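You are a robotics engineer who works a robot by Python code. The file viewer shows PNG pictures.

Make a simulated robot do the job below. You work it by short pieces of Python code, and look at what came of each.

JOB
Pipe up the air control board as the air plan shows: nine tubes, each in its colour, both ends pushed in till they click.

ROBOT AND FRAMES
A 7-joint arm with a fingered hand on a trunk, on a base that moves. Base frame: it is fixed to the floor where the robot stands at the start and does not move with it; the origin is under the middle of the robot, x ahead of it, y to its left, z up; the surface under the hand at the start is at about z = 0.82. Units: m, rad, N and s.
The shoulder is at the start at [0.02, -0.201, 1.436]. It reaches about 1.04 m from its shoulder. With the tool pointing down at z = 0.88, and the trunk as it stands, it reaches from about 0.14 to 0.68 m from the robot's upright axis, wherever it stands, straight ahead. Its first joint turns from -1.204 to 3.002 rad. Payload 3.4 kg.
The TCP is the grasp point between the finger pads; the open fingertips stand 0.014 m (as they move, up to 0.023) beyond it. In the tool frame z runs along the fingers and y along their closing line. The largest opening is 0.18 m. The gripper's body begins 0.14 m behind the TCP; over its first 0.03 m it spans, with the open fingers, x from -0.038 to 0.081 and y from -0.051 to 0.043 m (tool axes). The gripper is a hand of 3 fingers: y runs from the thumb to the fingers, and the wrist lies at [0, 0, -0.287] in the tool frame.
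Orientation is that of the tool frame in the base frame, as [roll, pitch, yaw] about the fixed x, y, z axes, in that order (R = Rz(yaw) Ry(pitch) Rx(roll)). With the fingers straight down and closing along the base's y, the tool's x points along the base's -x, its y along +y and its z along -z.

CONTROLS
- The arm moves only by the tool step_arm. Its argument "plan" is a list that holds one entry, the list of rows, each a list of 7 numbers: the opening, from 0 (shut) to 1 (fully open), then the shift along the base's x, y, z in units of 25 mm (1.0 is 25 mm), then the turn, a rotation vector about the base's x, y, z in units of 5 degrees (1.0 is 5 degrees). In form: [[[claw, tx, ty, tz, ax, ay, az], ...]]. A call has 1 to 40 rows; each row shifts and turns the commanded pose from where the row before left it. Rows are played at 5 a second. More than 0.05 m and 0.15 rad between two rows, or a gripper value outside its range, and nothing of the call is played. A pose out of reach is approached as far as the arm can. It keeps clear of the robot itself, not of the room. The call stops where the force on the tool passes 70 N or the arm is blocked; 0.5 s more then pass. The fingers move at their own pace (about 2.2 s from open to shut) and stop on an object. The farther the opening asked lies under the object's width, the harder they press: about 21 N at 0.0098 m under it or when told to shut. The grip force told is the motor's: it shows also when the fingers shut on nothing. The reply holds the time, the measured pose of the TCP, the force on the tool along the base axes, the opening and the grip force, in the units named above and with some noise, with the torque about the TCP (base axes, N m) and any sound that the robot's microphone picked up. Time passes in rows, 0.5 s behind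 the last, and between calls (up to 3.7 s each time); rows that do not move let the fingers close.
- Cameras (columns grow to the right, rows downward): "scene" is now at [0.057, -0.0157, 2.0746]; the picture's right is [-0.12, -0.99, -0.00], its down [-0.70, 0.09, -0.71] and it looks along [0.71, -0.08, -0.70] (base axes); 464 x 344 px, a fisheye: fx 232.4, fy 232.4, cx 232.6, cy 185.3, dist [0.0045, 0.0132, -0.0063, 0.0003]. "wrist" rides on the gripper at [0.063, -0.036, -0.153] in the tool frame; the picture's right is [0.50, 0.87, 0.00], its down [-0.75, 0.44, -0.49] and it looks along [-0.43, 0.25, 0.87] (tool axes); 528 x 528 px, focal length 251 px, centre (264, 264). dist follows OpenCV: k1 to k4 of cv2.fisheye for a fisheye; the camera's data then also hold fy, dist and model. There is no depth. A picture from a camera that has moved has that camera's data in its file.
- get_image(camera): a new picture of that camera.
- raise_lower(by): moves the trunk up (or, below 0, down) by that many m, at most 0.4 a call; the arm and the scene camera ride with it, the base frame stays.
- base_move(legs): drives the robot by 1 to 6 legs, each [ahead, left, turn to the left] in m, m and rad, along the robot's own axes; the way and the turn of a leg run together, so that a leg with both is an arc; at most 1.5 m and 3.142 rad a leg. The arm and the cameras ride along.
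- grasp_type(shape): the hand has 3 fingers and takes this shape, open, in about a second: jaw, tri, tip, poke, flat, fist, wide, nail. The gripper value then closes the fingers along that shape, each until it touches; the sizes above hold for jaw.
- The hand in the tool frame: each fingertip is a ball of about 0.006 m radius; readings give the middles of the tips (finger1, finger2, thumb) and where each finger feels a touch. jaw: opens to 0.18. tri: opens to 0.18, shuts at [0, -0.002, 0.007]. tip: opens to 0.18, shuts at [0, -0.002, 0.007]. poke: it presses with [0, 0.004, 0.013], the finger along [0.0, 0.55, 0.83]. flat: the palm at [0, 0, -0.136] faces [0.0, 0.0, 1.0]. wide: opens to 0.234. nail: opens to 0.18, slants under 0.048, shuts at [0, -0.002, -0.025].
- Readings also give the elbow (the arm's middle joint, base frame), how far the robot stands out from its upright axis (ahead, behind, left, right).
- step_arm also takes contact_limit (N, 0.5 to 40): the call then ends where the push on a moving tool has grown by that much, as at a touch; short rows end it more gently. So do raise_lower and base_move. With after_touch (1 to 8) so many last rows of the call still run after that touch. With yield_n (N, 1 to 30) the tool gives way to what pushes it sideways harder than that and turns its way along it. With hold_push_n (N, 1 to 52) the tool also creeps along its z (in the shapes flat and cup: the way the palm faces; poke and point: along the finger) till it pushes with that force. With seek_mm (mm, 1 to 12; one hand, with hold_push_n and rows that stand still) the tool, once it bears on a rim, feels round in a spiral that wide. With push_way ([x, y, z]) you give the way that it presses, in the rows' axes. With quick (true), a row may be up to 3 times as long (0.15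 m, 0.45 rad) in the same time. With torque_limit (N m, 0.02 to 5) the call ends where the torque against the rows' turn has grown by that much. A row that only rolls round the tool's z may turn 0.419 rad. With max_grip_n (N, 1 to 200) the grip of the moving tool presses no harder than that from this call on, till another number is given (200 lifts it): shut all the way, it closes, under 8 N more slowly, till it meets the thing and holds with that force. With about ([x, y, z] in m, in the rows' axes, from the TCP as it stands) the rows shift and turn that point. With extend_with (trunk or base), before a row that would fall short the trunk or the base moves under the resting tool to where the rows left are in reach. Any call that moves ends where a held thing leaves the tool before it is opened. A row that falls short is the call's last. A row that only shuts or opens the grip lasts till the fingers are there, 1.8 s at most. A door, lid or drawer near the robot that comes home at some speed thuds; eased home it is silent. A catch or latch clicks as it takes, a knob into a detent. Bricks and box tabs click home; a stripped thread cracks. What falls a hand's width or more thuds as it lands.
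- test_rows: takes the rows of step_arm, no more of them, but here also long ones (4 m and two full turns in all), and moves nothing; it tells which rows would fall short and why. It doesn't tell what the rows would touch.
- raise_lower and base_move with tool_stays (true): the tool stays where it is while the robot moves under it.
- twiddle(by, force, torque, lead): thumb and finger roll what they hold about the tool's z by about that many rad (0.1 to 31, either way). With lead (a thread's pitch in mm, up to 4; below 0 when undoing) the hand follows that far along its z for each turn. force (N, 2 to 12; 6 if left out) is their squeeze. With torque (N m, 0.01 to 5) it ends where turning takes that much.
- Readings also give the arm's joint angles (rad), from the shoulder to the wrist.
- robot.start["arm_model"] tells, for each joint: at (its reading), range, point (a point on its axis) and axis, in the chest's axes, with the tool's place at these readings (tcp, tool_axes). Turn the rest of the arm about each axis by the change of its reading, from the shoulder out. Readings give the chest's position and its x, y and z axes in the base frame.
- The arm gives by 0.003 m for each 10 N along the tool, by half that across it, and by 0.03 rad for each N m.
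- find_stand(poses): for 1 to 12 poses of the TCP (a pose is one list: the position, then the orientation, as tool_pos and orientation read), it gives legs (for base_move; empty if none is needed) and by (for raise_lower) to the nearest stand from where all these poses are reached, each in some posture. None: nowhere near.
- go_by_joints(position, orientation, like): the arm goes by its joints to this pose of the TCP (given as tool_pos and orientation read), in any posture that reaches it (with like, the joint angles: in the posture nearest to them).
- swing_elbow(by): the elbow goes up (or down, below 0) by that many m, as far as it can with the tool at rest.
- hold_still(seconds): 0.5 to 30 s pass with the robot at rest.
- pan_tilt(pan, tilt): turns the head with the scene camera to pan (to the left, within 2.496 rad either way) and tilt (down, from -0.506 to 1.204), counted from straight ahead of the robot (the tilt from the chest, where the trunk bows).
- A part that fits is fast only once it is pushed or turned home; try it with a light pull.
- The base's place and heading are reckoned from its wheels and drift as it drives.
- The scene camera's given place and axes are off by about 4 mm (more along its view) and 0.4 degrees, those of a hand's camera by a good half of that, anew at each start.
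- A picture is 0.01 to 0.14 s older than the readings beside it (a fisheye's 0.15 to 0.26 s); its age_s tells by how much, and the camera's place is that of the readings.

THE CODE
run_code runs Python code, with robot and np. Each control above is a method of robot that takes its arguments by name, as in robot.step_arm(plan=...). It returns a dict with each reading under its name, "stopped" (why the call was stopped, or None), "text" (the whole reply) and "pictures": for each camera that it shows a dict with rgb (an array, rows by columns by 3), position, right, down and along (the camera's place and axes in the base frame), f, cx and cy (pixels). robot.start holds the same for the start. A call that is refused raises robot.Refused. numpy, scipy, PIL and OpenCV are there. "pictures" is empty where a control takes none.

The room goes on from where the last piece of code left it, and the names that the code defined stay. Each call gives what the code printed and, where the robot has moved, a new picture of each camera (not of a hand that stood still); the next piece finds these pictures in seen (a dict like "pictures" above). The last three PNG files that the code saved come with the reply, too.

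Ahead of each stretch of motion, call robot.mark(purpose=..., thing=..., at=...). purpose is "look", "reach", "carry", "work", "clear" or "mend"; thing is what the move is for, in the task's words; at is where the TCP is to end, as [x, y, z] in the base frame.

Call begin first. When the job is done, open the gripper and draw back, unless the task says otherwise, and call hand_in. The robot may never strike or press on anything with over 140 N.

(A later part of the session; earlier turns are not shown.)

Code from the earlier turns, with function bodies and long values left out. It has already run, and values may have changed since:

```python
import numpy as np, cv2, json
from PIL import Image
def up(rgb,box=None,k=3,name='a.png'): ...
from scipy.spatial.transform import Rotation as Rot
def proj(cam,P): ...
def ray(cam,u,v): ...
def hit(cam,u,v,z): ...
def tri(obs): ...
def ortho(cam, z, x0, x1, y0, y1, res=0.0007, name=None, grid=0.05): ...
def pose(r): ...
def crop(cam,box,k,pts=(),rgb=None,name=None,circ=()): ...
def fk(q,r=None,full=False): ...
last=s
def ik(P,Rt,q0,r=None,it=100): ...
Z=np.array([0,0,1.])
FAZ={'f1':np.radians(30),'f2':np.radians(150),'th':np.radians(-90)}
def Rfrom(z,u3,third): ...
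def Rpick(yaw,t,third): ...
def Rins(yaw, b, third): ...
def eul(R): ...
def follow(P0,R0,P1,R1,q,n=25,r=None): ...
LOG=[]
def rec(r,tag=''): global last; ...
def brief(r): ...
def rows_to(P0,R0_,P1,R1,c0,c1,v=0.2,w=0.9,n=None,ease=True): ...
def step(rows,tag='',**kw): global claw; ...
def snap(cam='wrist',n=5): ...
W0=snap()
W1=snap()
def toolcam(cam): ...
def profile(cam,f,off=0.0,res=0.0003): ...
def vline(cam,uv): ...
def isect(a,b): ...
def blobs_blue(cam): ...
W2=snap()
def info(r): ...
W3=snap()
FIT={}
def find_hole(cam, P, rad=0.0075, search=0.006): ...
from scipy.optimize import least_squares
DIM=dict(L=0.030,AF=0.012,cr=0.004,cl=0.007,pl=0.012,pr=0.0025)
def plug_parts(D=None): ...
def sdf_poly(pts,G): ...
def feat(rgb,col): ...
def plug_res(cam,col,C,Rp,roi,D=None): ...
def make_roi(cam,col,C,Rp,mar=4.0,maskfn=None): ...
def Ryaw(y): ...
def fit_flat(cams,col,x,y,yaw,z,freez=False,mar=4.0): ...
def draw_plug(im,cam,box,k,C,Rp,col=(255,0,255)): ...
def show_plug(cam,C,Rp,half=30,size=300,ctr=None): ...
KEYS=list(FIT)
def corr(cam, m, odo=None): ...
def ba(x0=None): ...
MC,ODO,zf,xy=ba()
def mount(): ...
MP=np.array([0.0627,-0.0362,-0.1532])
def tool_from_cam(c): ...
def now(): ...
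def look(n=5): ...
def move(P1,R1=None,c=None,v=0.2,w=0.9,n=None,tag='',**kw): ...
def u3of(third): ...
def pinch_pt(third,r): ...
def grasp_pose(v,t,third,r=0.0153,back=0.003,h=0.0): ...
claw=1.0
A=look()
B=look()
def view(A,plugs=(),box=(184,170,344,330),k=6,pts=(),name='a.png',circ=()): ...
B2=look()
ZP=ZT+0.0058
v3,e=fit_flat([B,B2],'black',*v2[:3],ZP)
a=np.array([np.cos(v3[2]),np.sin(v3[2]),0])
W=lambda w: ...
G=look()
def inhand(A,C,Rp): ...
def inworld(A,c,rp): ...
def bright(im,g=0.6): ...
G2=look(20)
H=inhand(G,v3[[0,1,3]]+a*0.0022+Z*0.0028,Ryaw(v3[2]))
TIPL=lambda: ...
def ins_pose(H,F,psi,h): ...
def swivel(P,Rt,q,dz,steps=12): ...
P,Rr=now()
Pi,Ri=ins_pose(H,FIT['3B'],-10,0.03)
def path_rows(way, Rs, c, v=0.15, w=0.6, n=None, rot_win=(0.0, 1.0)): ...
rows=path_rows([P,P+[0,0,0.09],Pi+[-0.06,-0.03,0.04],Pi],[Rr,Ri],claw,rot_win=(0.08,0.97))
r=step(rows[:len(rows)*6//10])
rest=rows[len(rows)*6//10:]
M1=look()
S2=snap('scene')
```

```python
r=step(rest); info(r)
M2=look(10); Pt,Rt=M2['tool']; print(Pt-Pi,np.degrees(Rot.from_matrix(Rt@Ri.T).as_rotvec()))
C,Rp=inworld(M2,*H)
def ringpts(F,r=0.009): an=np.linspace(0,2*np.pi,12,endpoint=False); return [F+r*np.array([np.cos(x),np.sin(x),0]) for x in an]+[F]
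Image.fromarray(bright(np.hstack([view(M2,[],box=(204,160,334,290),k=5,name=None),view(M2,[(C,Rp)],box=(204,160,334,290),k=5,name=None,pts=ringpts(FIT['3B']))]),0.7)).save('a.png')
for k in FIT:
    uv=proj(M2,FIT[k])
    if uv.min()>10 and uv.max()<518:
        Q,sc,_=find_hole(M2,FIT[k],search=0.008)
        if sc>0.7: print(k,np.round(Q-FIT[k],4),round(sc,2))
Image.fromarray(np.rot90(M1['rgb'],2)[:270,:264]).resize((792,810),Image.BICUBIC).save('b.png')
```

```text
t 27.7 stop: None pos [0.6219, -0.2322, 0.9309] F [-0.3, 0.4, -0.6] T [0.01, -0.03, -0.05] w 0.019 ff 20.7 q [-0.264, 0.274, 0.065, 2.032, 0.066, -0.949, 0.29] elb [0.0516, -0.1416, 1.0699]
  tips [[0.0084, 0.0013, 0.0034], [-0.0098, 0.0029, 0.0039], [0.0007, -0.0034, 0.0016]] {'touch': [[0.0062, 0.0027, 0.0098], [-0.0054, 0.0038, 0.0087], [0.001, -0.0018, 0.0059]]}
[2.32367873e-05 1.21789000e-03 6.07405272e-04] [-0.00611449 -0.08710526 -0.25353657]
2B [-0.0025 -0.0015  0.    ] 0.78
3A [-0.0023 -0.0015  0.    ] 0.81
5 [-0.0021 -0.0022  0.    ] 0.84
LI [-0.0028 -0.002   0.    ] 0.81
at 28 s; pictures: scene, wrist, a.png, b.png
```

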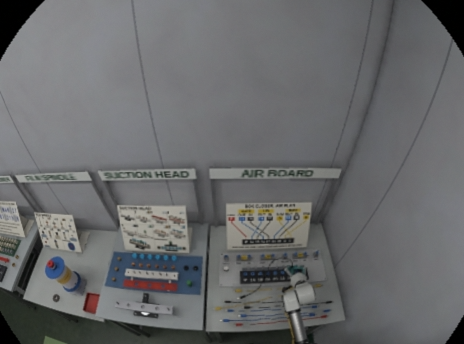

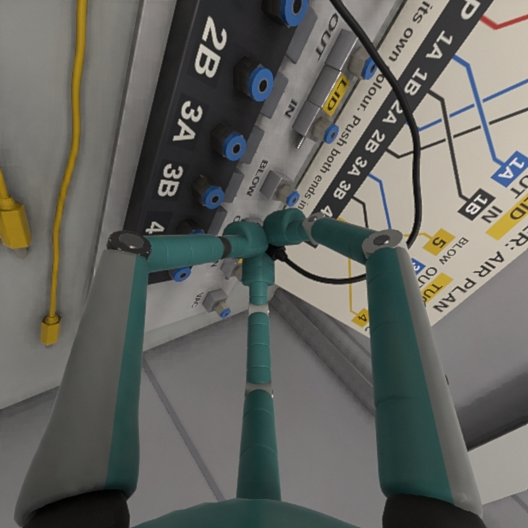

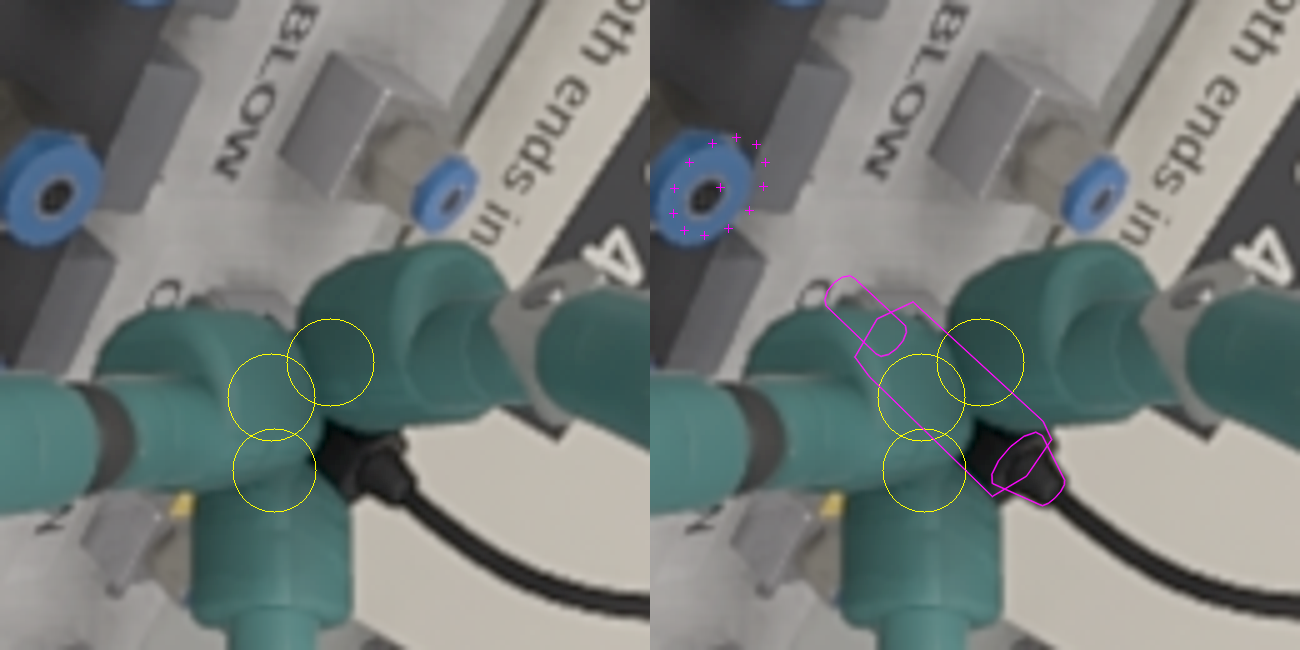

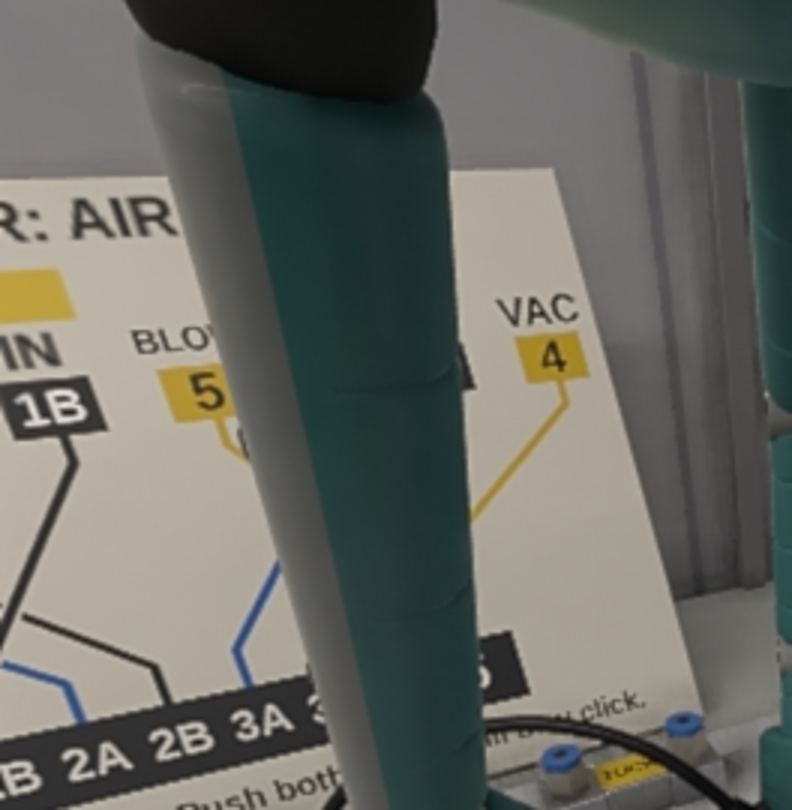

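```python
def find_hole(cam,P,search=0.006):
    res=0.0002; h=0.018
    im=ortho(cam,P[2],P[0]-h,P[0]+h,P[1]-h,P[1]+h,res,grid=0).astype(np.float32)
    b=np.clip(im[...,2]-im[...,0],0,None); n=int(0.0075/res); yy,xx=np.mgrid[-n:n+1,-n:n+1]*res; rr=np.hypot(xx,yy)
    d=np.linalg.norm(P-cam['position']); sg=max(2.5,1.0*d/cam['f']/res)
    T=cv2.GaussianBlur((rr>0.0033).astype(np.float32),(0,0),sg); m=(rr<0.0066).astype(np.float32)
    M=np.nan_to_num(cv2.matchTemplate(b,T,cv2.TM_CCOEFF_NORMED,mask=m),nan=-1,posinf=-1,neginf=-1)
    ringm=((rr>0.0042)&(rr<0.007)).astype(np.float32); frac=cv2.matchTemplate((b>25).astype(np.float32),ringm/ringm.sum(),cv2.TM_CCORR)
    gi,gj=np.mgrid[:M.shape[0],:M.shape[1]]; ok=(np.hypot(gi+n-h/res,gj+n-h/res)*res<search)&(frac>0.9)
    Ms=np.where(ok,M,-1); i,j=np.unravel_index(Ms.argmax(),M.shape)
    if Ms.max()<0: return None,-1,im.astype(np.uint8)
    sub=lambda a,b_,c: np.clip(0.5*(a-c)/(a-2*b_+c+1e-12),-1,1)
    Q=np.array([P[0]+h-(i+sub(M[i-1,j],M[i,j],M[i+1,j])+n)*res,P[1]+h-(j+sub(M[i,j-1],M[i,j],M[i,j+1])+n)*res,P[2]])
    im=im.astype(np.uint8); cv2.circle(im,(j+n,i+n),int(0.009/res),(255,255,0),1); cv2.circle(im,(j+n,i+n),1,(255,255,0),1)
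    return Q,Ms.max(),im
VIEWS=[];FRAME=[];OBS=[]
def addview(raw,frame=1,thr=0.75):
    c=corr(raw,MC,ODO if frame==0 else None); n=0; wi=len(VIEWS); VIEWS.append(raw); FRAME.append(frame)
    for k in KEYS:
        uv=proj(c,FIT[k]); d=FIT[k]-c['position']
        if uv.min()>12 and uv.max()<516 and d@c['along']>0.05 and -d[2]/np.linalg.norm(d)>0.33:
            Q,sc,_=find_hole(c,FIT[k],0.007)
            if sc>thr: OBS.append((wi,k,proj(c,Q))); n+=1
    return n
print([addview(W0,0),addview(W1,0)]+[addview(c) for c in (W2,W3,A['raw'],B['raw'],B2['raw'],G2['raw'],M1['raw'],M2['raw'])])
def ba(verbose=True):
    global MC,ODO,DV
    nv=len(VIEWS)
    def unpack(x): return x[:6],x[6:11],x[11],x[12:48].reshape(-1,2),x[48:].reshape(nv,6)
    wi=np.array([o[0] for o in OBS]); ki=np.array([KEYS.index(o[1]) for o in OBS]); UV=np.array([o[2] for o in OBS]); xy0=np.array([FIT[k][:2] for k in KEYS])
    def fn(x):
        m,odo,z,xy,dv=unpack(x); r=np.zeros_like(UV); P3=np.c_[xy,np.full(18,z)]
        for i,(c,f) in enumerate(zip(VIEWS,FRAME)):
            if (wi==i).any(): r[wi==i]=(proj(corr(c,m+dv[i],odo if f==0 else None),P3[ki[wi==i]])-UV[wi==i])/0.2
        return np.r_[r.ravel(),m[:3]/0.004,m[3:]/0.002,odo[:2]/0.01,odo[2]/0.01,odo[3:]/0.002,(xy-xy0).ravel()/0.02,(dv/([0.0005]*3+[0.0002]*3)).ravel()]
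    x=np.r_[MC,ODO,FIT['P'][2],xy0.ravel(),np.zeros(6*nv)]
    o=least_squares(fn,x,loss='soft_l1',f_scale=2.0,x_scale=0.001,max_nfev=20); sd=np.sqrt(np.diag(np.linalg.inv(o.jac.T@o.jac)))
    MC,ODO,z,xy,DV=unpack(o.x)
    for k,p in zip(KEYS,xy): FIT[k]=np.r_[p,z]
    if verbose: print('rms px',round(0.2*np.sqrt(np.mean(o.fun[:2*len(OBS)]**2)),3),'m',np.round(MC,4),'sd',np.round(sd[:6],4),'odo',np.round(ODO,4),'z',round(z,4),round(sd[11],4),'dv',np.round(np.abs(DV).max(0),4))
ba(); print({k:np.round(FIT[k][:2],4).tolist() for k in KEYS})
def recorr(c): raw=c['raw']; c=corr(raw,MC); c['raw']=raw; return c
M2=recorr(M2); Q,sc,im=find_hole(M2,FIT['3B']); print(Q,FIT['3B'],sc)
C,Rp=inworld(M2,*H)
Image.fromarray(bright(np.hstack([view(M2,[(C,Rp)],box=(194,160,324,290),k=5,name=None,pts=ringpts(FIT['3B'])),cv2.resize(im,(650,650))]),0.7)).save('a.png')
```

```text
[7, 14, 15, 8, 0, 1, 0, 1, 3, 6]
rms px 0.081 m [-0.0017  0.0011 -0.0003  0.0017 -0.0006 -0.    ] sd [0.0013 0.0011 0.0013 0.0004 0.0004 0.0009] odo [-0.0011 -0.004  -0.001   0.0018 -0.0014] z 0.8672 0.001 dv [0.0004 0.0005 0.0004 0.0003 0.0003 0.0002]
{'P': [0.6585, 0.0169], '1A': [0.6539, -0.025], '1B': [0.649, -0.0669], '2A': [0.6443, -0.1088], '2B': [0.6394, -0.1506], '3A': [0.6347, -0.1922], '3B': [0.6301, -0.2339], '4': [0.6252, -0.2755], '5': [0.6208, -0.3172], 'SUP': [0.7858, 0.1114], 'GO': [0.7772, 0.0364], 'GI': [0.7703, -0.0237], 'LI': [0.7541, -0.1632], 'BLOW': [0.7457, -0.2377], 'TO': [0.7382, -0.302], 'TI': [0.7313, -0.3614], 'VAC': [0.7225, -0.4368], 'LO': [0.7607, -0.1036]}
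[ 0.63056719 -0.23411132  0.86719364] [ 0.63006974 -0.23393121  0.86719364] 0.9416729
at 28 s; pictures: a.png
```

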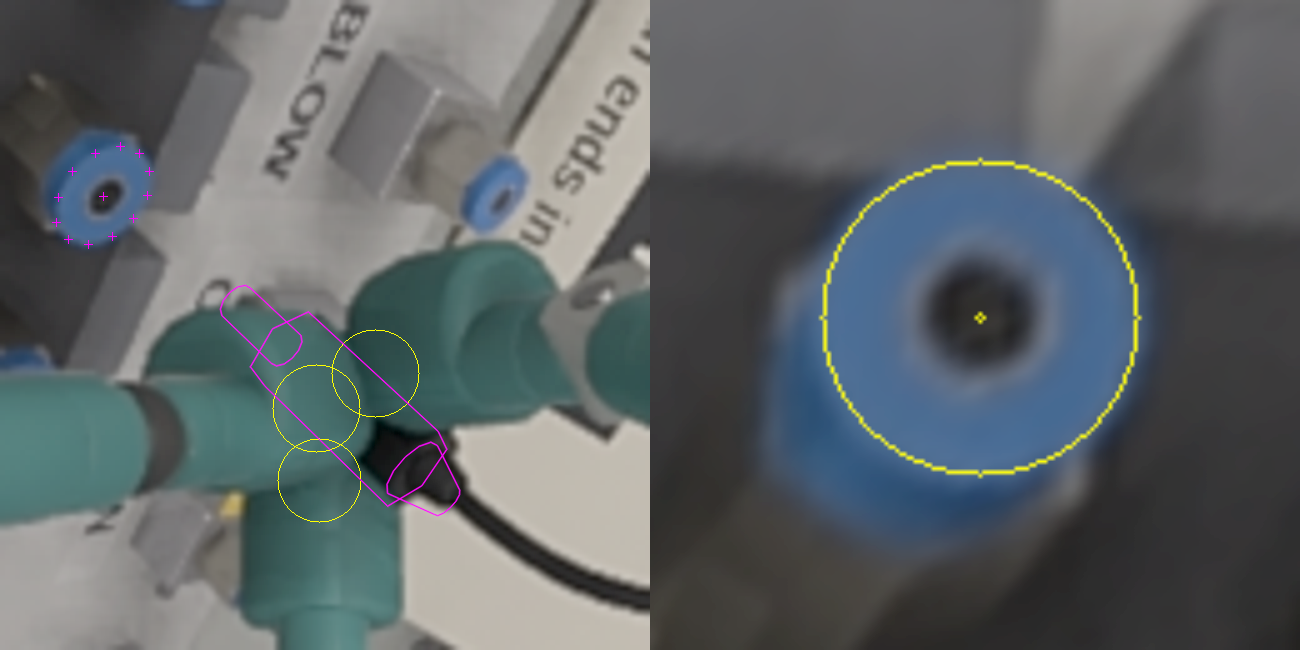

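```python
B,B2,G,G2=[recorr(c) for c in (B,B2,G,G2)]
v3,e=fit_flat([B,B2],'black',*v3[:3],ZP); print(v3,np.degrees(v3[2]))
H0=inhand(G,v3[[0,1,3]],Ryaw(v3[2]))
tc=toolcam(G2); PP=plug_parts(); 
print([ (i,np.round(proj(tc,H[0]+H[1]@p),1).tolist()) for i,p in enumerate(PP['body'])])
def fit_pts(tc,H0,feats,pinch,sr=4.0,verbose=True):
    def mk(x): return H0[0]+H0[1]@x[:3],H0[1]@Rot.from_rotvec(x[3:]).as_matrix()
    def fn(x):
        c,R_=mk(x); r=[(proj(tc,c+R_@np.array(p))-uv)/sg for p,uv,sg in feats]
        return np.r_[np.concatenate(r),(R_.T@(pinch-c))[1:]/0.0007,x[:3]/0.005,x[3:]/np.radians([10,sr,sr])]
    o=least_squares(fn,np.zeros(6),x_scale=[1e-3]*3+[0.02]*3)
    if verbose: print('shift',np.round(o.x[:3],4),'rot',np.round(np.degrees(o.x[3:]),1),'res',np.round(o.fun,1))
    return mk(o.x)
tch=np.array([r_['touch'] for t_,r_ in LOG[-6:] if r_.get('touch') and all(x is not None for x in r_['touch'])]); print(tch.mean(0),tch.std(0),len(tch))
pinch=tch.mean(0)[:2].mean(0)
```

```text
[ 0.45320223 -0.4452479  -1.69994872  0.8251    ] -97.39988716755707
[(0, [271.4, 261.1]), (1, [269.3, 258.0]), (2, [274.4, 250.3]), (3, [281.5, 246.2]), (4, [283.3, 249.8]), (5, [278.3, 257.1]), (6, [246.9, 237.1]), (7, [244.0, 233.3]), (8, [248.4, 225.7]), (9, [255.6, 222.3]), (10, [258.1, 226.4]), (11, [253.7, 233.7])]
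[[ 0.00606  0.00348  0.01006]
 [-0.00596  0.00414  0.00876]
 [ 0.00086 -0.0021   0.007  ]] [[0.00039294 0.00059127 0.00018547]
 [0.00056427 0.00034409 0.00025768]
 [0.00034409 0.0002     0.00063561]] 5
at 28 s; pictures: none, as the robot has not moved
```

```python
hL=DIM['L']/2
feats=[(PP['body'][9],(256.6,222.3),0.6),(PP['body'][0],(273.8,260.4),0.7),((-hL-DIM['cl'],0,0),(284.2,258.9),0.6),((-hL,0,0),(278.3,252.6),0.8)]
H=fit_pts(tc,H0,feats,pinch)
tip=lambda H: H[0]+H[1][:,0]*TIPL()
print('tip in tool',tip(H),'beta',np.degrees(np.arccos(H[1][2,0])))
Q,sc,_=find_hole(M2,FIT['3B']); F=(Q+FIT['3B'])/2
Pi,Ri=ins_pose(H,F,-10,0.004)
robot.mark(purpose='carry',thing='black tube end to port 3B',at=Pi.tolist())
r=move(Pi,Ri,n=4); info(r)
M3=look(15); C,Rp=inworld(M3,*H); print('tip-F',C+Rp[:,0]*TIPL()-F,Rp[:,0])
Image.fromarray(bright(np.hstack([view(M3,[],box=(214,190,294,270),k=8,name=None),view(M3,[(C,Rp)],box=(214,190,294,270),k=8,name=None,pts=ringpts(F,0.0095))]),0.7)).save('a.png')
```

```text
shift [0.0014 0.0007 0.0025] rot [-4.7  2.7  2.4] res [-0.1 -0.2 -0.5 -0.1  0.9  0.2 -0.6  0.2  0.2  0.3  0.3  0.1  0.5 -0.5
  0.7  0.6]
tip in tool [-0.00098126 -0.01562806  0.02883784] beta 45.442915261003016
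t 29.0 stop: None pos [0.6202, -0.2328, 0.9004] F [0.8, 0.2, 1.0] T [-0.01, -0.02, -0.01] w 0.019 ff 20.9 q [-0.23, 0.225, 0.072, 1.962, 0.038, -0.965, 0.335] elb [0.063, -0.1224, 1.0638]
  tips [[0.0084, 0.0013, 0.0034], [-0.0098, 0.0029, 0.0039], [0.0007, -0.0034, 0.0016]] {'touch': [[0.006, 0.003, 0.0103], [-0.0063, 0.0043, 0.0086], [0.001, -0.0025, 0.0054]]}
tip-F [ 0.00032078 -0.00149833  0.00107905] [-5.76500149e-04 -4.56385235e-04 -9.99999729e-01]
at 29 s; pictures: scene, wrist, a.png
```

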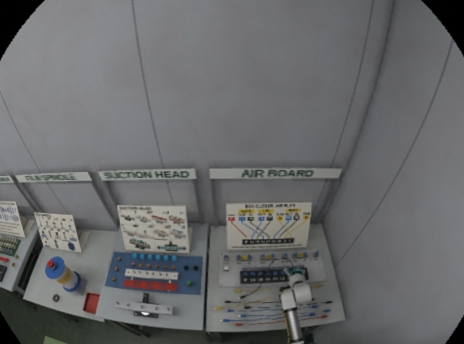

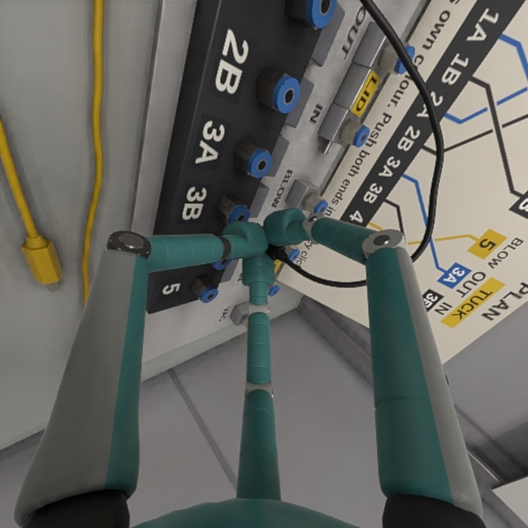

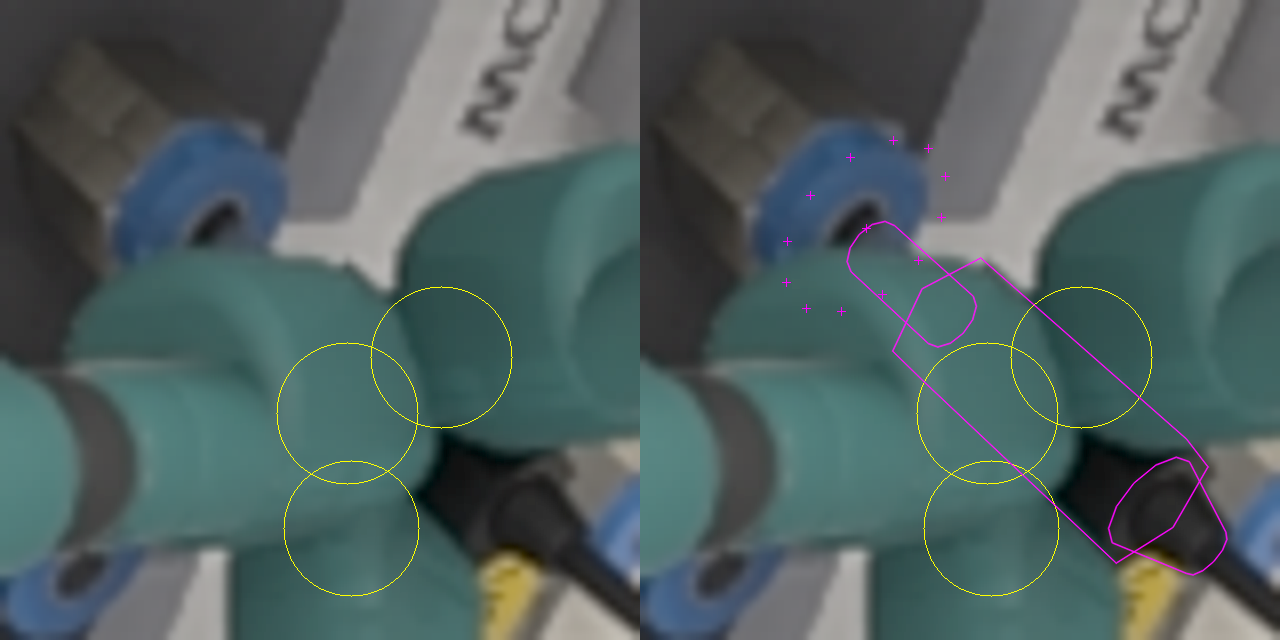

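```python
def local_off(cam,near,verbose=True):
    ds=[];ws=[]
    for k in KEYS:
        uv=proj(cam,FIT[k]); dist=np.linalg.norm(FIT[k]-cam['position'])
        if uv.min()>15 and uv.max()<513 and np.linalg.norm(FIT[k]-near)<0.135:
            Q,sc,_=find_hole(cam,FIT[k],0.005)
            if sc>0.85:
                ds.append(Q-FIT[k]); ws.append(1/(0.03+np.linalg.norm(FIT[k]-near))**2)
                if verbose: print(' ',k,np.round((Q-FIT[k])[:2]*1000,1),round(sc,2),end=';')
    if verbose: print()
    return np.average(ds,0,ws) if ds else np.zeros(3)
local_off(M2,FIT['3B']); F=FIT['3B']+local_off(M3,FIT['3B'])
d=F-(C+Rp[:,0]*TIPL()); print(d)
robot.mark(purpose='work',thing='push black tube end into port 3B',at=(M3['tool'][0]+d-[0,0,0.012]).tolist())
rows=[[claw,d[0]/0.025,d[1]/0.025,0,0,0,0],[claw,0,0,0,0,0,0]]+[[claw,0,0,-0.0015/0.025,0,0,0]]*9
r=step(rows,contact_limit=4); info(r)
M4=look(10); C,Rp=inworld(M4,*H); print('tip-F',C+Rp[:,0]*TIPL()-F,Rp[:,0])
def two(M,H,F,box=(214,190,294,270),k=8,g=0.7,name='a.png'):
    Image.fromarray(bright(np.hstack([view(M,[],box=box,k=k,name=None),view(M,[inworld(M,*H)],box=box,k=k,name=None,pts=ringpts(F,0.0095))]),g)).save(name)
two(M4,H,F)
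```

```text
2B [0.4 0.2] 0.91;  3A [0.5 0.1] 0.93;  3B [ 0.5 -0.2] 0.94;  5 [ 0.6 -0.8] 0.92;
  2B [-1.3 -1. ] 0.91;  3A [-1.2 -0.6] 0.92;  5 [-0.9  0. ] 0.89;
[-0.00170964  0.00101441 -0.00107905]
t 31.5 stop: stopped in row 10: the force on the tool changed by as much as was asked; the commanded pose now lies on the row's line, as far along as the tool got pos [0.6207, -0.234, 0.893] F [0.7, -0.4, -0.4] T [0.0, 0.02, -0.02] w 0.0188 ff 21.1 q [-0.232, 0.218, 0.07, 1.943, 0.031, -0.946, 0.333] elb [0.0651, -0.1189, 1.0613]
  tips [[0.0084, 0.0013, 0.0034], [-0.0098, 0.0029, 0.0039], [0.0002, -0.0011, 0.0007]] {'touch': [[0.0062, 0.0045, 0.0104], [-0.0055, 0.0048, 0.0107], [0.0015, -0.0007, 0.0074]], 'stopped in row 10': "the force on the tool changed by as much as was asked; the commanded pose now lies on the row's line, as far along as the tool got"}
tip-F [ 0.00094963  0.00164487 -0.00632913] [ 2.67552429e-04  1.85233210e-03 -9.99998247e-01]
at 31 s; pictures: scene, wrist, a.png
```

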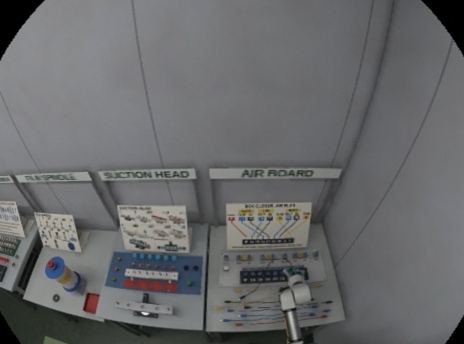

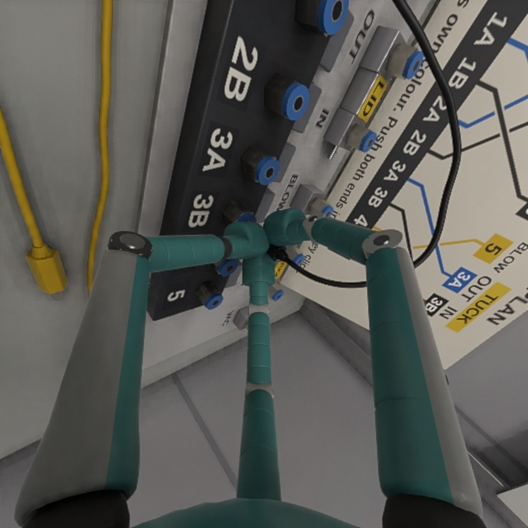

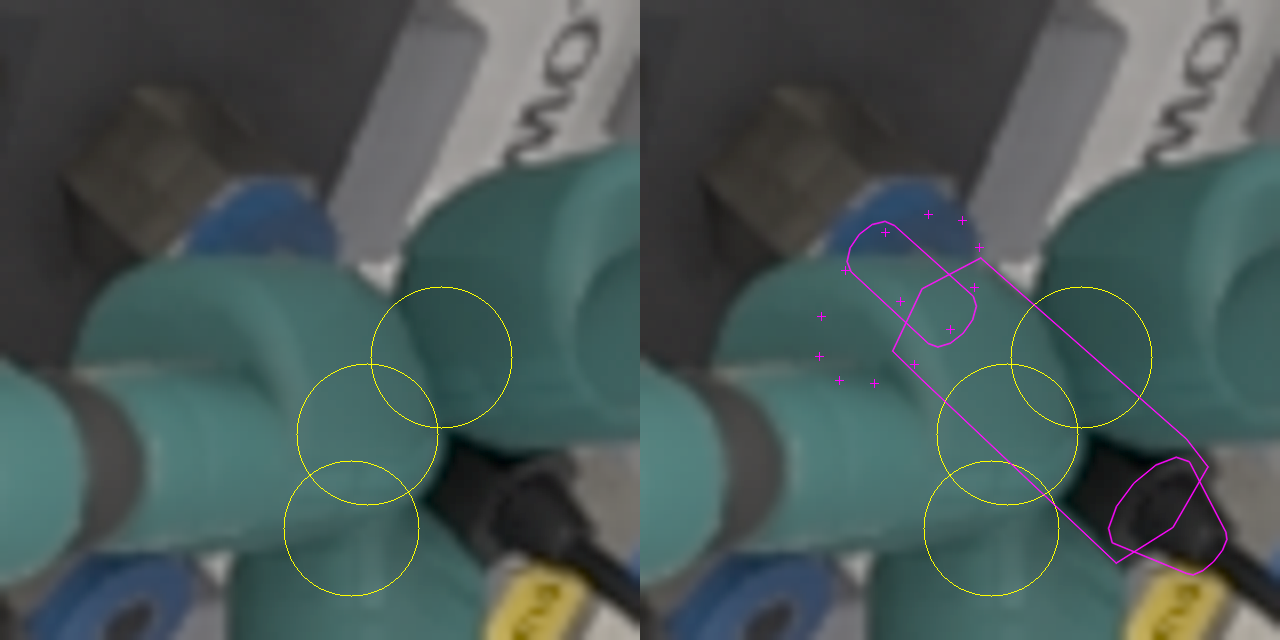

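```python
rows=[[claw,0,0,-0.001/0.025,0,0,0]]*9
r=step(rows,contact_limit=12); info(r)
M5=look(10); C,Rp=inworld(M5,*H); print('tip-F',C+Rp[:,0]*TIPL()-F,Rp[:,0]); local_off(M4,F); local_off(M5,F)
two(M5,H,F,box=(224,200,304,280))
```

```text
t 33.7 stop: None pos [0.62, -0.2331, 0.8894] F [0.4, 0.3, 6.4] T [-0.02, -0.09, 0.01] w 0.0188 ff 21.3 q [-0.236, 0.215, 0.07, 1.932, 0.028, -0.925, 0.332] elb [0.0621, -0.1186, 1.065]
  tips [[0.0095, 0.0018, 0.004], [-0.0097, 0.0028, 0.0045], [-0.0001, -0.0006, 0.0004]] {'touch': [[0.0061, 0.0034, 0.0103], [-0.0061, 0.0053, 0.0093], [0.0006, -0.0014, 0.0057]]}
tip-F [ 0.00152501  0.00097946 -0.00762472] [ 0.00827962 -0.00136305 -0.99996479]
  2B [-0.7  0.3] 0.9;  3A [-0.7  0.5] 0.92;  4 [-0.1  0.9] 0.92;  5 [-0.6  1. ] 0.89;
  2B [ 1.1 -0.3] 0.89;  3A [ 1.1 -0.6] 0.92;  4 [ 1.9 -1.3] 0.91;  5 [ 1.4 -1.8] 0.87;
at 34 s; pictures: scene, wrist, a.png
```

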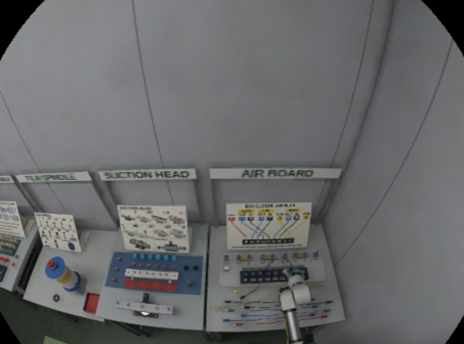

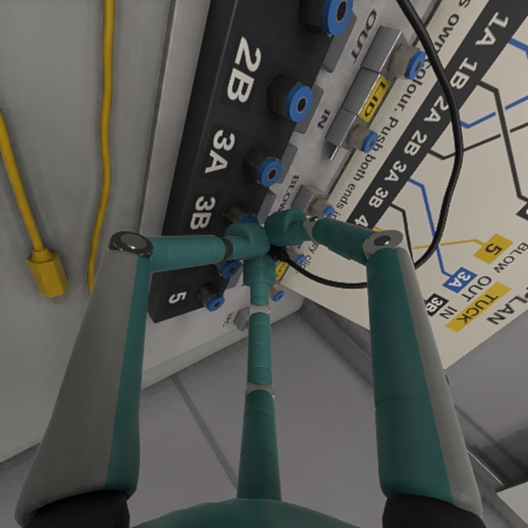

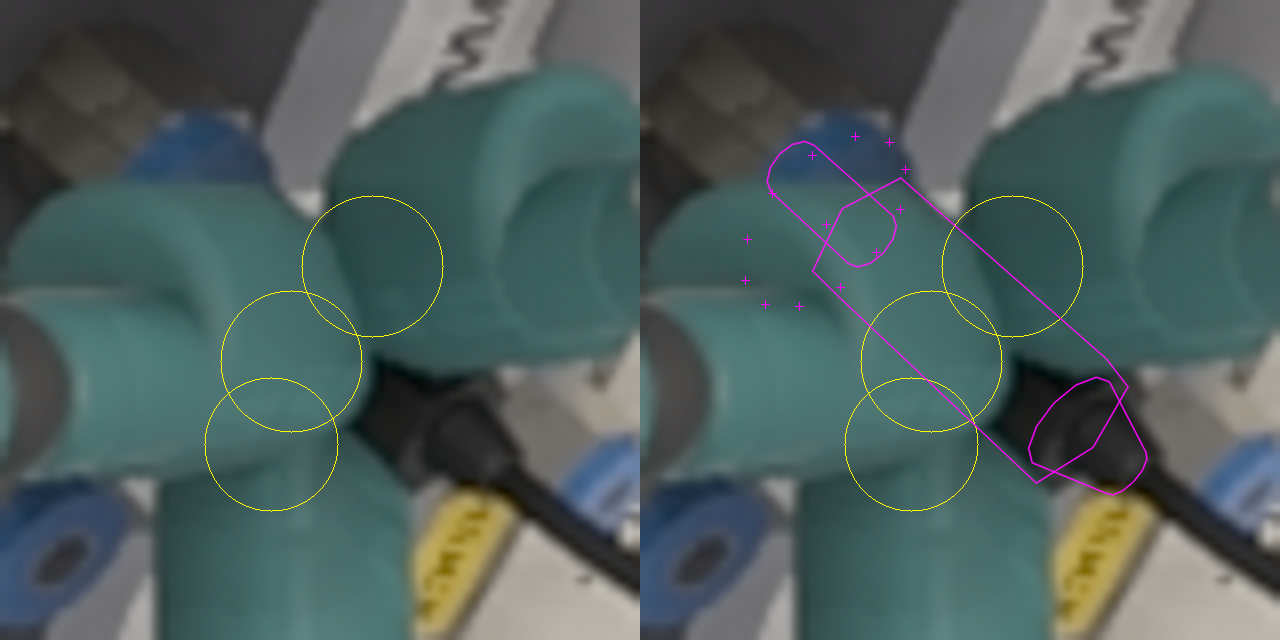

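```python
r=step([[claw,0,0,0,0,0,0]]*7,hold_push_n=14,push_way=[0,0,-1]); info(r); print(r['text'][:200])
M6=look(10); C,Rp=inworld(M6,*H); print('tip-F',C+Rp[:,0]*TIPL()-F,Rp[:,0]); local_off(M6,F)
two(M6,H,F,box=(224,200,304,280))
```

```text
t 35.6 stop: None pos [0.6187, -0.2328, 0.8855] F [-2.4, 0.1, 12.2] T [-0.06, -0.14, 0.0] w 0.0185 ff 20.9 q [-0.237, 0.209, 0.072, 1.916, 0.024, -0.901, 0.33] elb [0.0619, -0.1178, 1.061]
  tips [[0.0097, 0.0027, 0.0042], [-0.0089, 0.0041, 0.0038], [-0.0001, 0.0019, -0.001]] {'mean force': [-0.63, 0.16, 9.9], 'touch': [[0.0058, 0.0058, 0.01], [-0.0063, 0.0058, 0.0099], [0.0013, 0.0018, 0.0066]]}
time_s: 35.6
tool_pos: [0.6187, -0.2328, 0.8855]
orientation: [2.336, -0.043, 1.32]
ft_force: [-2.4, 0.1, 12.2]
mean force: [-0.63, 0.16, 9.9]
ft_torque: [-0.06, -0.14, 0.0]
gripper_width: 0.0185
fing
tip-F [ 0.00083674  0.00015599 -0.01422549] [ 0.0140132  -0.00219129 -0.99989941]
  2B [-1.4 -1. ] 0.91;  3A [-1.3 -0.5] 0.92;  4 [-0.8  0.3] 0.93;  5 [-1.2  0.7] 0.86;
at 36 s; pictures: scene, wrist, a.png
```

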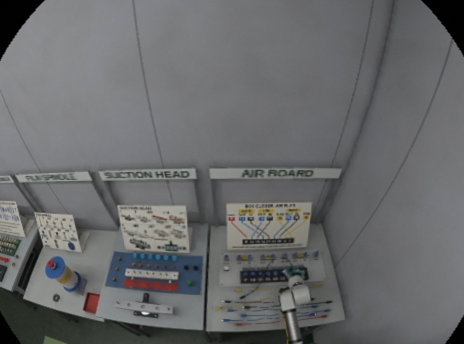

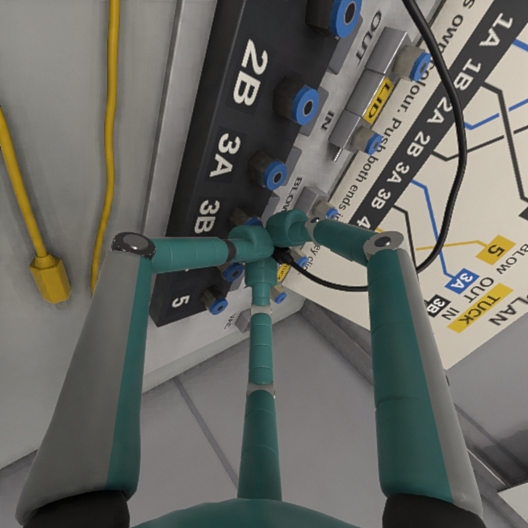

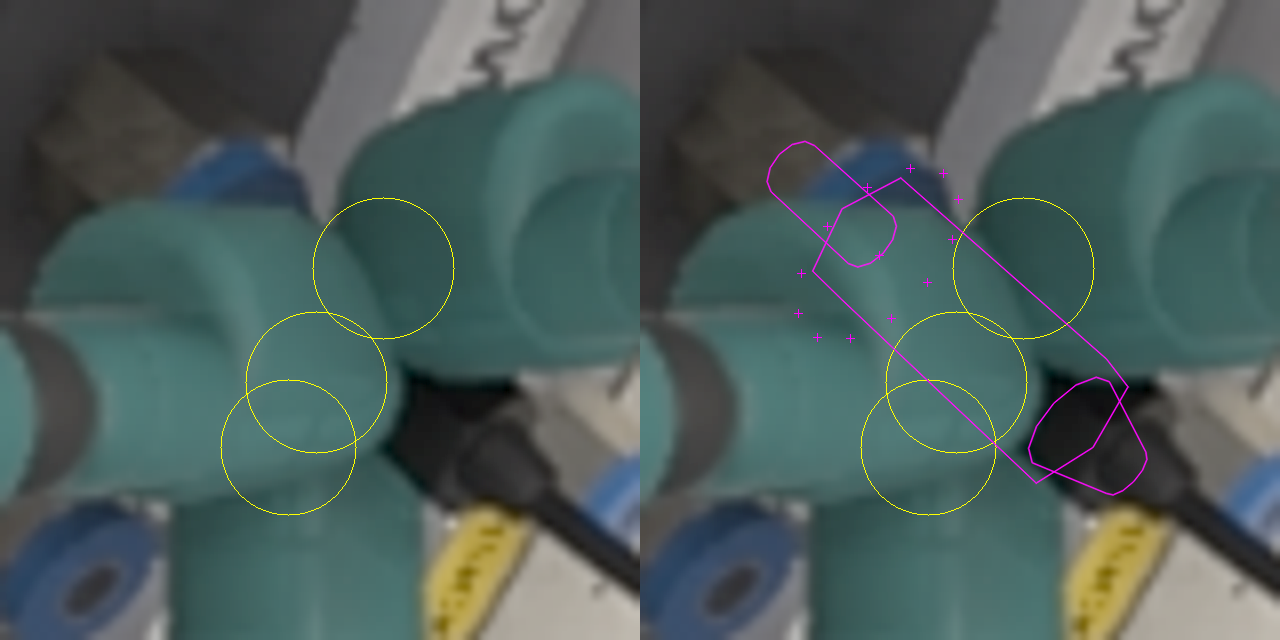

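```python
r=step([[claw,0,0,0,0,0,0]]*6,hold_push_n=20,push_way=[0,0,-1]); info(r); print(r['text'][:120])
M7=look(10); C,Rp=inworld(M7,*H); print('tip-F',C+Rp[:,0]*TIPL()-F,Rp[:,0]); local_off(M7,F)
two(M7,H,F,box=(224,200,304,280))
```

```text
t 37.1 stop: None pos [0.6193, -0.2327, 0.8774] F [-2.9, -0.3, 15.9] T [-0.09, -0.21, -0.02] w 0.0184 ff 21.0 q [-0.239, 0.204, 0.072, 1.895, 0.021, -0.874, 0.328] elb [0.0624, -0.1154, 1.063]
  tips [[0.0087, 0.0044, 0.0051], [-0.0088, 0.005, 0.0048], [-0.0002, 0.0042, -0.0017]] {'mean force': [-3.02, 0.69, 13.85], 'touch': [[0.0062, 0.0058, 0.0109], [-0.0059, 0.0072, 0.0097], [0.001, 0.004, 0.0046]], 'heard': 'snap'}
time_s: 37.1
tool_pos: [0.6193, -0.2327, 0.8774]
orientation: [2.332, -0.044, 1.323]
ft_force: [-2.9, -0.3, 15.9]
mean f
tip-F [ 0.00012705  0.00044227 -0.01965965] [ 0.01941903 -0.00411249 -0.99980297]
  2B [-0.2 -0.9] 0.9;  3A [-0.  -0.9] 0.91;
at 37 s; pictures: scene, wrist, a.png
```

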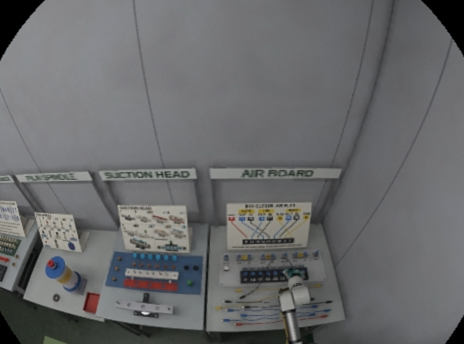

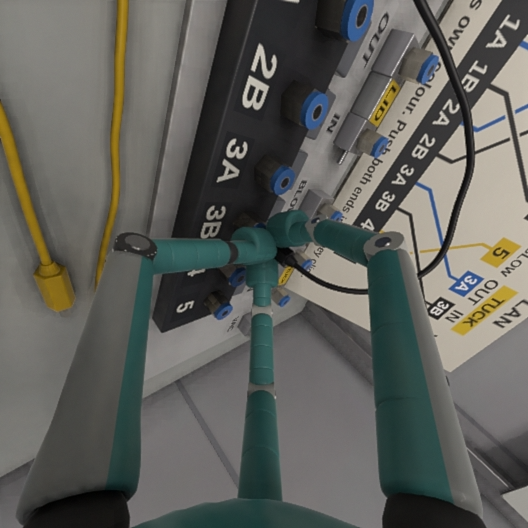

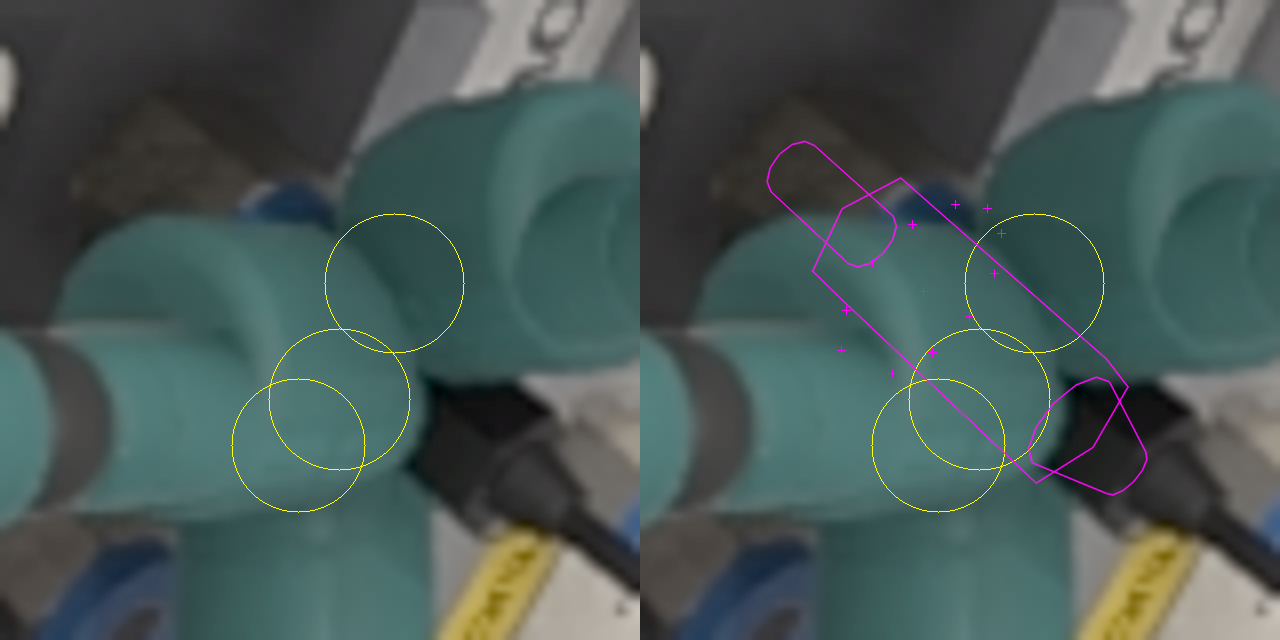

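```python
r=step([[claw,0,0,0,0,0,0]]*6,hold_push_n=3,push_way=[0,0,1]); info(r)
S=snap('scene',8); ortho(S,ZP,0.28,0.85,-0.55,0.28,0.0008,'a.png')
M8=look(6); two(M8,H,F,box=(224,200,304,280),k=5,name='b.png')
```

```text
t 39.3 stop: stopped in row 6: the held thing left the tool; the commanded pose is now the measured one pos [0.6188, -0.233, 0.8881] F [-0.6, -0.4, 0.8] T [0.01, -0.01, 0.01] w 0.0125 ff 10.0 q [-0.234, 0.215, 0.07, 1.929, 0.028, -0.927, 0.332] elb [0.0649, -0.1196, 1.0617]
  tips [[0.0089, 0.0013, 0.0062], [-0.0091, 0.0011, 0.0062], [-0.0004, -0.0052, 0.0038]] {'mean force': [-1.36, 0.37, 2.36], 'touch': [[0.0067, 0.0029, 0.0097], [-0.0058, 0.0035, 0.0105], None], 'stopped in row 6': 'the held thing left the tool; the commanded pose is now the measured one'}
at 39 s; pictures: scene, wrist, a.png, b.png
```

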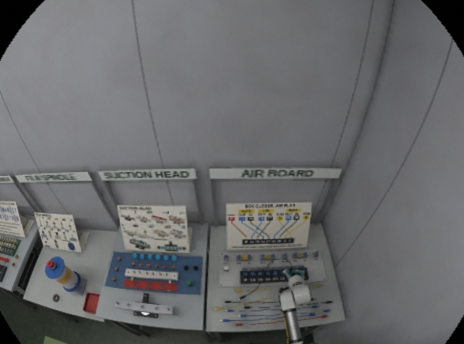

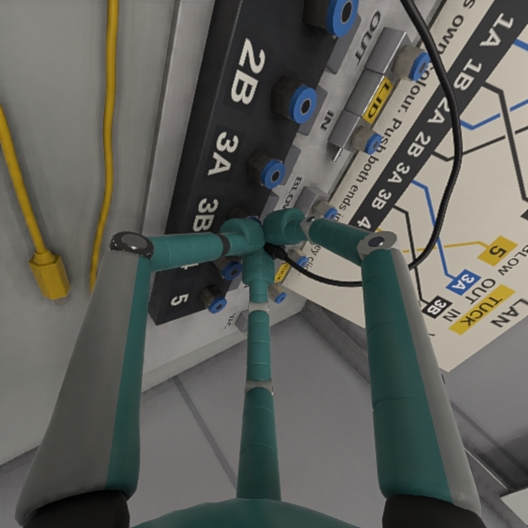

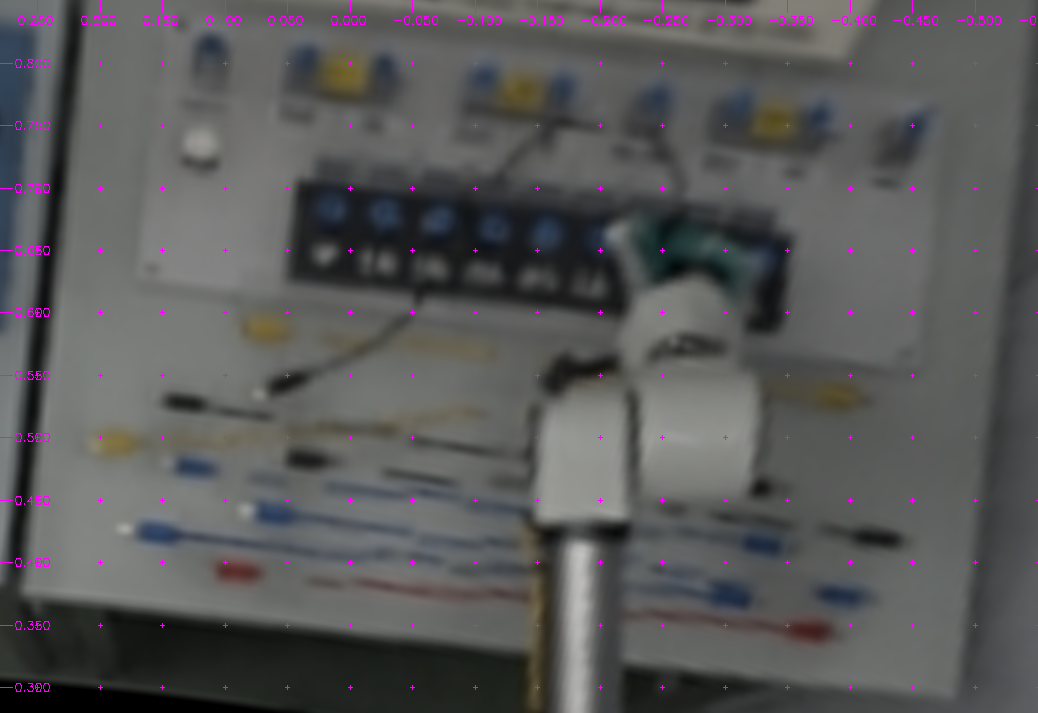

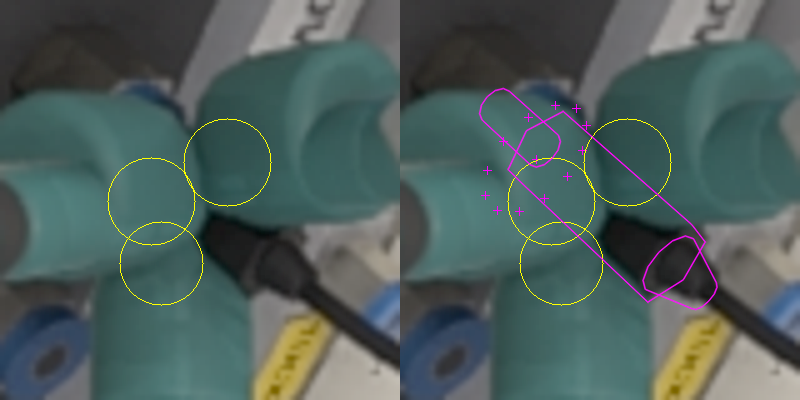

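```python
for c in (M3,M4,M5,M6,M7,M8): addview(c['raw'],thr=0.85)
P,Rr=now(); q0=np.array(last['joint angles'])
vv=np.array([0.54,0.05,np.radians(115),ZP])
def mirrorH(H,third):
    # same grasp with another finger on top
    ang=FAZ[third]-FAZ['th']; Rz=Ryaw(ang); return Rz@H[0],Rz@H[1]
for third in ('th','f1','f2'):
    Pg,Rg=grasp_pose(vv,44,third); q,e=follow(P,Rr,Pg,Rg,q0)
    print(third,'pick',round(np.degrees(Rot.from_matrix(Rg@Rr.T).magnitude())),np.round(q,2),round(e,4),np.round(fk(q,full=True)[2][[3,5]],2).tolist())
    for psi in (-30,-10,10):
        Pi,Ri=ins_pose(mirrorH(H,third),FIT['TI'],psi,0.01); q2,e=follow(Pg,Rg,Pi,Ri,q)
        print('   ins',psi,round(np.degrees(Rot.from_matrix(Rg@Ri.T).magnitude())),np.round(q2,2),round(e,4),np.round(fk(q2,full=True)[2][[3,5]],2).tolist())
```

```text
th pick 99 [ 0.32  0.07  0.03  1.35  0.79 -1.98  1.28] 0.0024 [[0.27, -0.06, 1.08], [0.63, -0.13, 1.04]]
   ins -30 93 [ 0.12  0.55 -0.21  1.52 -0.04 -0.98  0.97] 0.0 [[0.19, -0.23, 1.11], [0.55, -0.25, 1.11]]
   ins -10 99 [ 0.05  0.6  -0.07  1.56  0.35 -0.82  0.42] 0.0 [[0.16, -0.25, 1.12], [0.52, -0.32, 1.11]]
   ins 10 108 [ 0.08  0.66  0.05  1.48  0.87 -0.85 -0.26] 0.0 [[0.17, -0.27, 1.14], [0.52, -0.39, 1.11]]
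f1 pick 92 [ 0.37  0.46 -0.49  1.41  1.34 -1.62 -0.59] 0.0 [[0.27, -0.19, 1.12], [0.63, -0.13, 1.04]]
   ins -30 93 [ 0.24  0.88 -0.67  1.54  0.06 -0.93 -0.68] 0.0 [[0.2, -0.32, 1.19], [0.55, -0.25, 1.11]]
   ins -10 99 [ 0.11  0.94 -0.5   1.55  0.3  -0.63 -1.16] 0.0 [[0.17, -0.34, 1.2], [0.52, -0.32, 1.11]]
   ins 10 108 [ 0.13  1.02 -0.46  1.49  0.97 -0.48 -1.97] 0.0 [[0.17, -0.36, 1.23], [0.52, -0.39, 1.11]]
f2 pick 175 [ 1.08  0.7  -2.03  1.08 -0.58  0.97 -0.14] 0.0001 [[0.38, -0.26, 1.27], [0.63, -0.13, 1.04]]
   ins -30 93 [ 1.59  0.88 -2.46  1.44 -2.68  0.69  1.07] 0.0002 [[0.37, -0.32, 1.42], [0.55, -0.25, 1.11]]
   ins -10 99 [ 1.4   1.13 -2.12  1.41 -2.74  0.37  0.56] 0.0 [[0.3, -0.37, 1.39], [0.52, -0.32, 1.11]]
   ins 10 108 [ 0.55  1.2  -1.22  1.18 -0.71  0.16 -2.07] 0.0001 [[0.21, -0.38, 1.3], [0.52, -0.39, 1.11]]
at 39 s; pictures: none, as the robot has not moved
```

```python
robot.mark(purpose='clear',thing='black tube end in port 3B',at=(P-Rr[:,2]*0.04).tolist())
P,Rr=now(); OPEN=0.034/0.18
back=np.array([-0.7,0.12,0.7])
rows=[[OPEN,0,0,0,0,0,0]]*2+[[OPEN,*(back*0.008/0.025),0,0,0],[OPEN,*(back*0.017/0.025),0,0,0]]
r=step(rows); info(r)
M9=look(5)
Pg,Rg=grasp_pose(vv,44,'f1',r=0.0232)
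camdir=Rg@(MP/np.linalg.norm(MP)); T1=Pg+camdir*0.06+Z*0.012
robot.mark(purpose='reach',thing='black tube, left end',at=Pg.tolist())
P,Rr=now(); rows=path_rows([P,P+[-0.08,0.03,0.05],T1+[-0.02,-0.06,0.04],T1],[Rr,Rg],OPEN,v=0.2,w=0.7)
print(robot.test_rows(plan=[rows])['text'][:100]); r=step(rows); info(r)
A=look(); ortho(A,ZP,0.42,0.68,-0.12,0.22,0.0004,'a.png'); two(M9,H,F,box=(194,170,314,290),k=4,name='b.png')
```

```text
t 41.7 stop: None pos [0.6022, -0.2322, 0.9043] F [-0.1, -0.3, 0.0] T [0.02, -0.01, 0.02] w 0.0353 ff 0.0 q [-0.281, 0.218, 0.08, 2.012, 0.033, -0.967, 0.335] elb [0.0471, -0.1225, 1.0653]
  tips [[0.0198, 0.0125, 0.0073], [-0.0201, 0.0119, 0.0071], [0.0002, -0.0234, 0.0069]] {}
every row is in reach
fingertips at the last pose, as now bent (base frame): [[0.523, 0.034, 0.909],
t 45.2 stop: None pos [0.5324, 0.0149, 0.8993] F [-0.4, 0.3, 0.3] T [-0.04, -0.05, 0.04] w 0.0353 ff 0.1 q [0.339, 0.588, -0.436, 1.623, 1.438, -1.695, -0.468] elb [0.2559, -0.2355, 1.1376]
  tips [[0.0198, 0.0125, 0.0073], [-0.0201, 0.0119, 0.0071], [0.0002, -0.0234, 0.0069]] {}
at 45 s; pictures: scene, wrist, a.png, b.png
```

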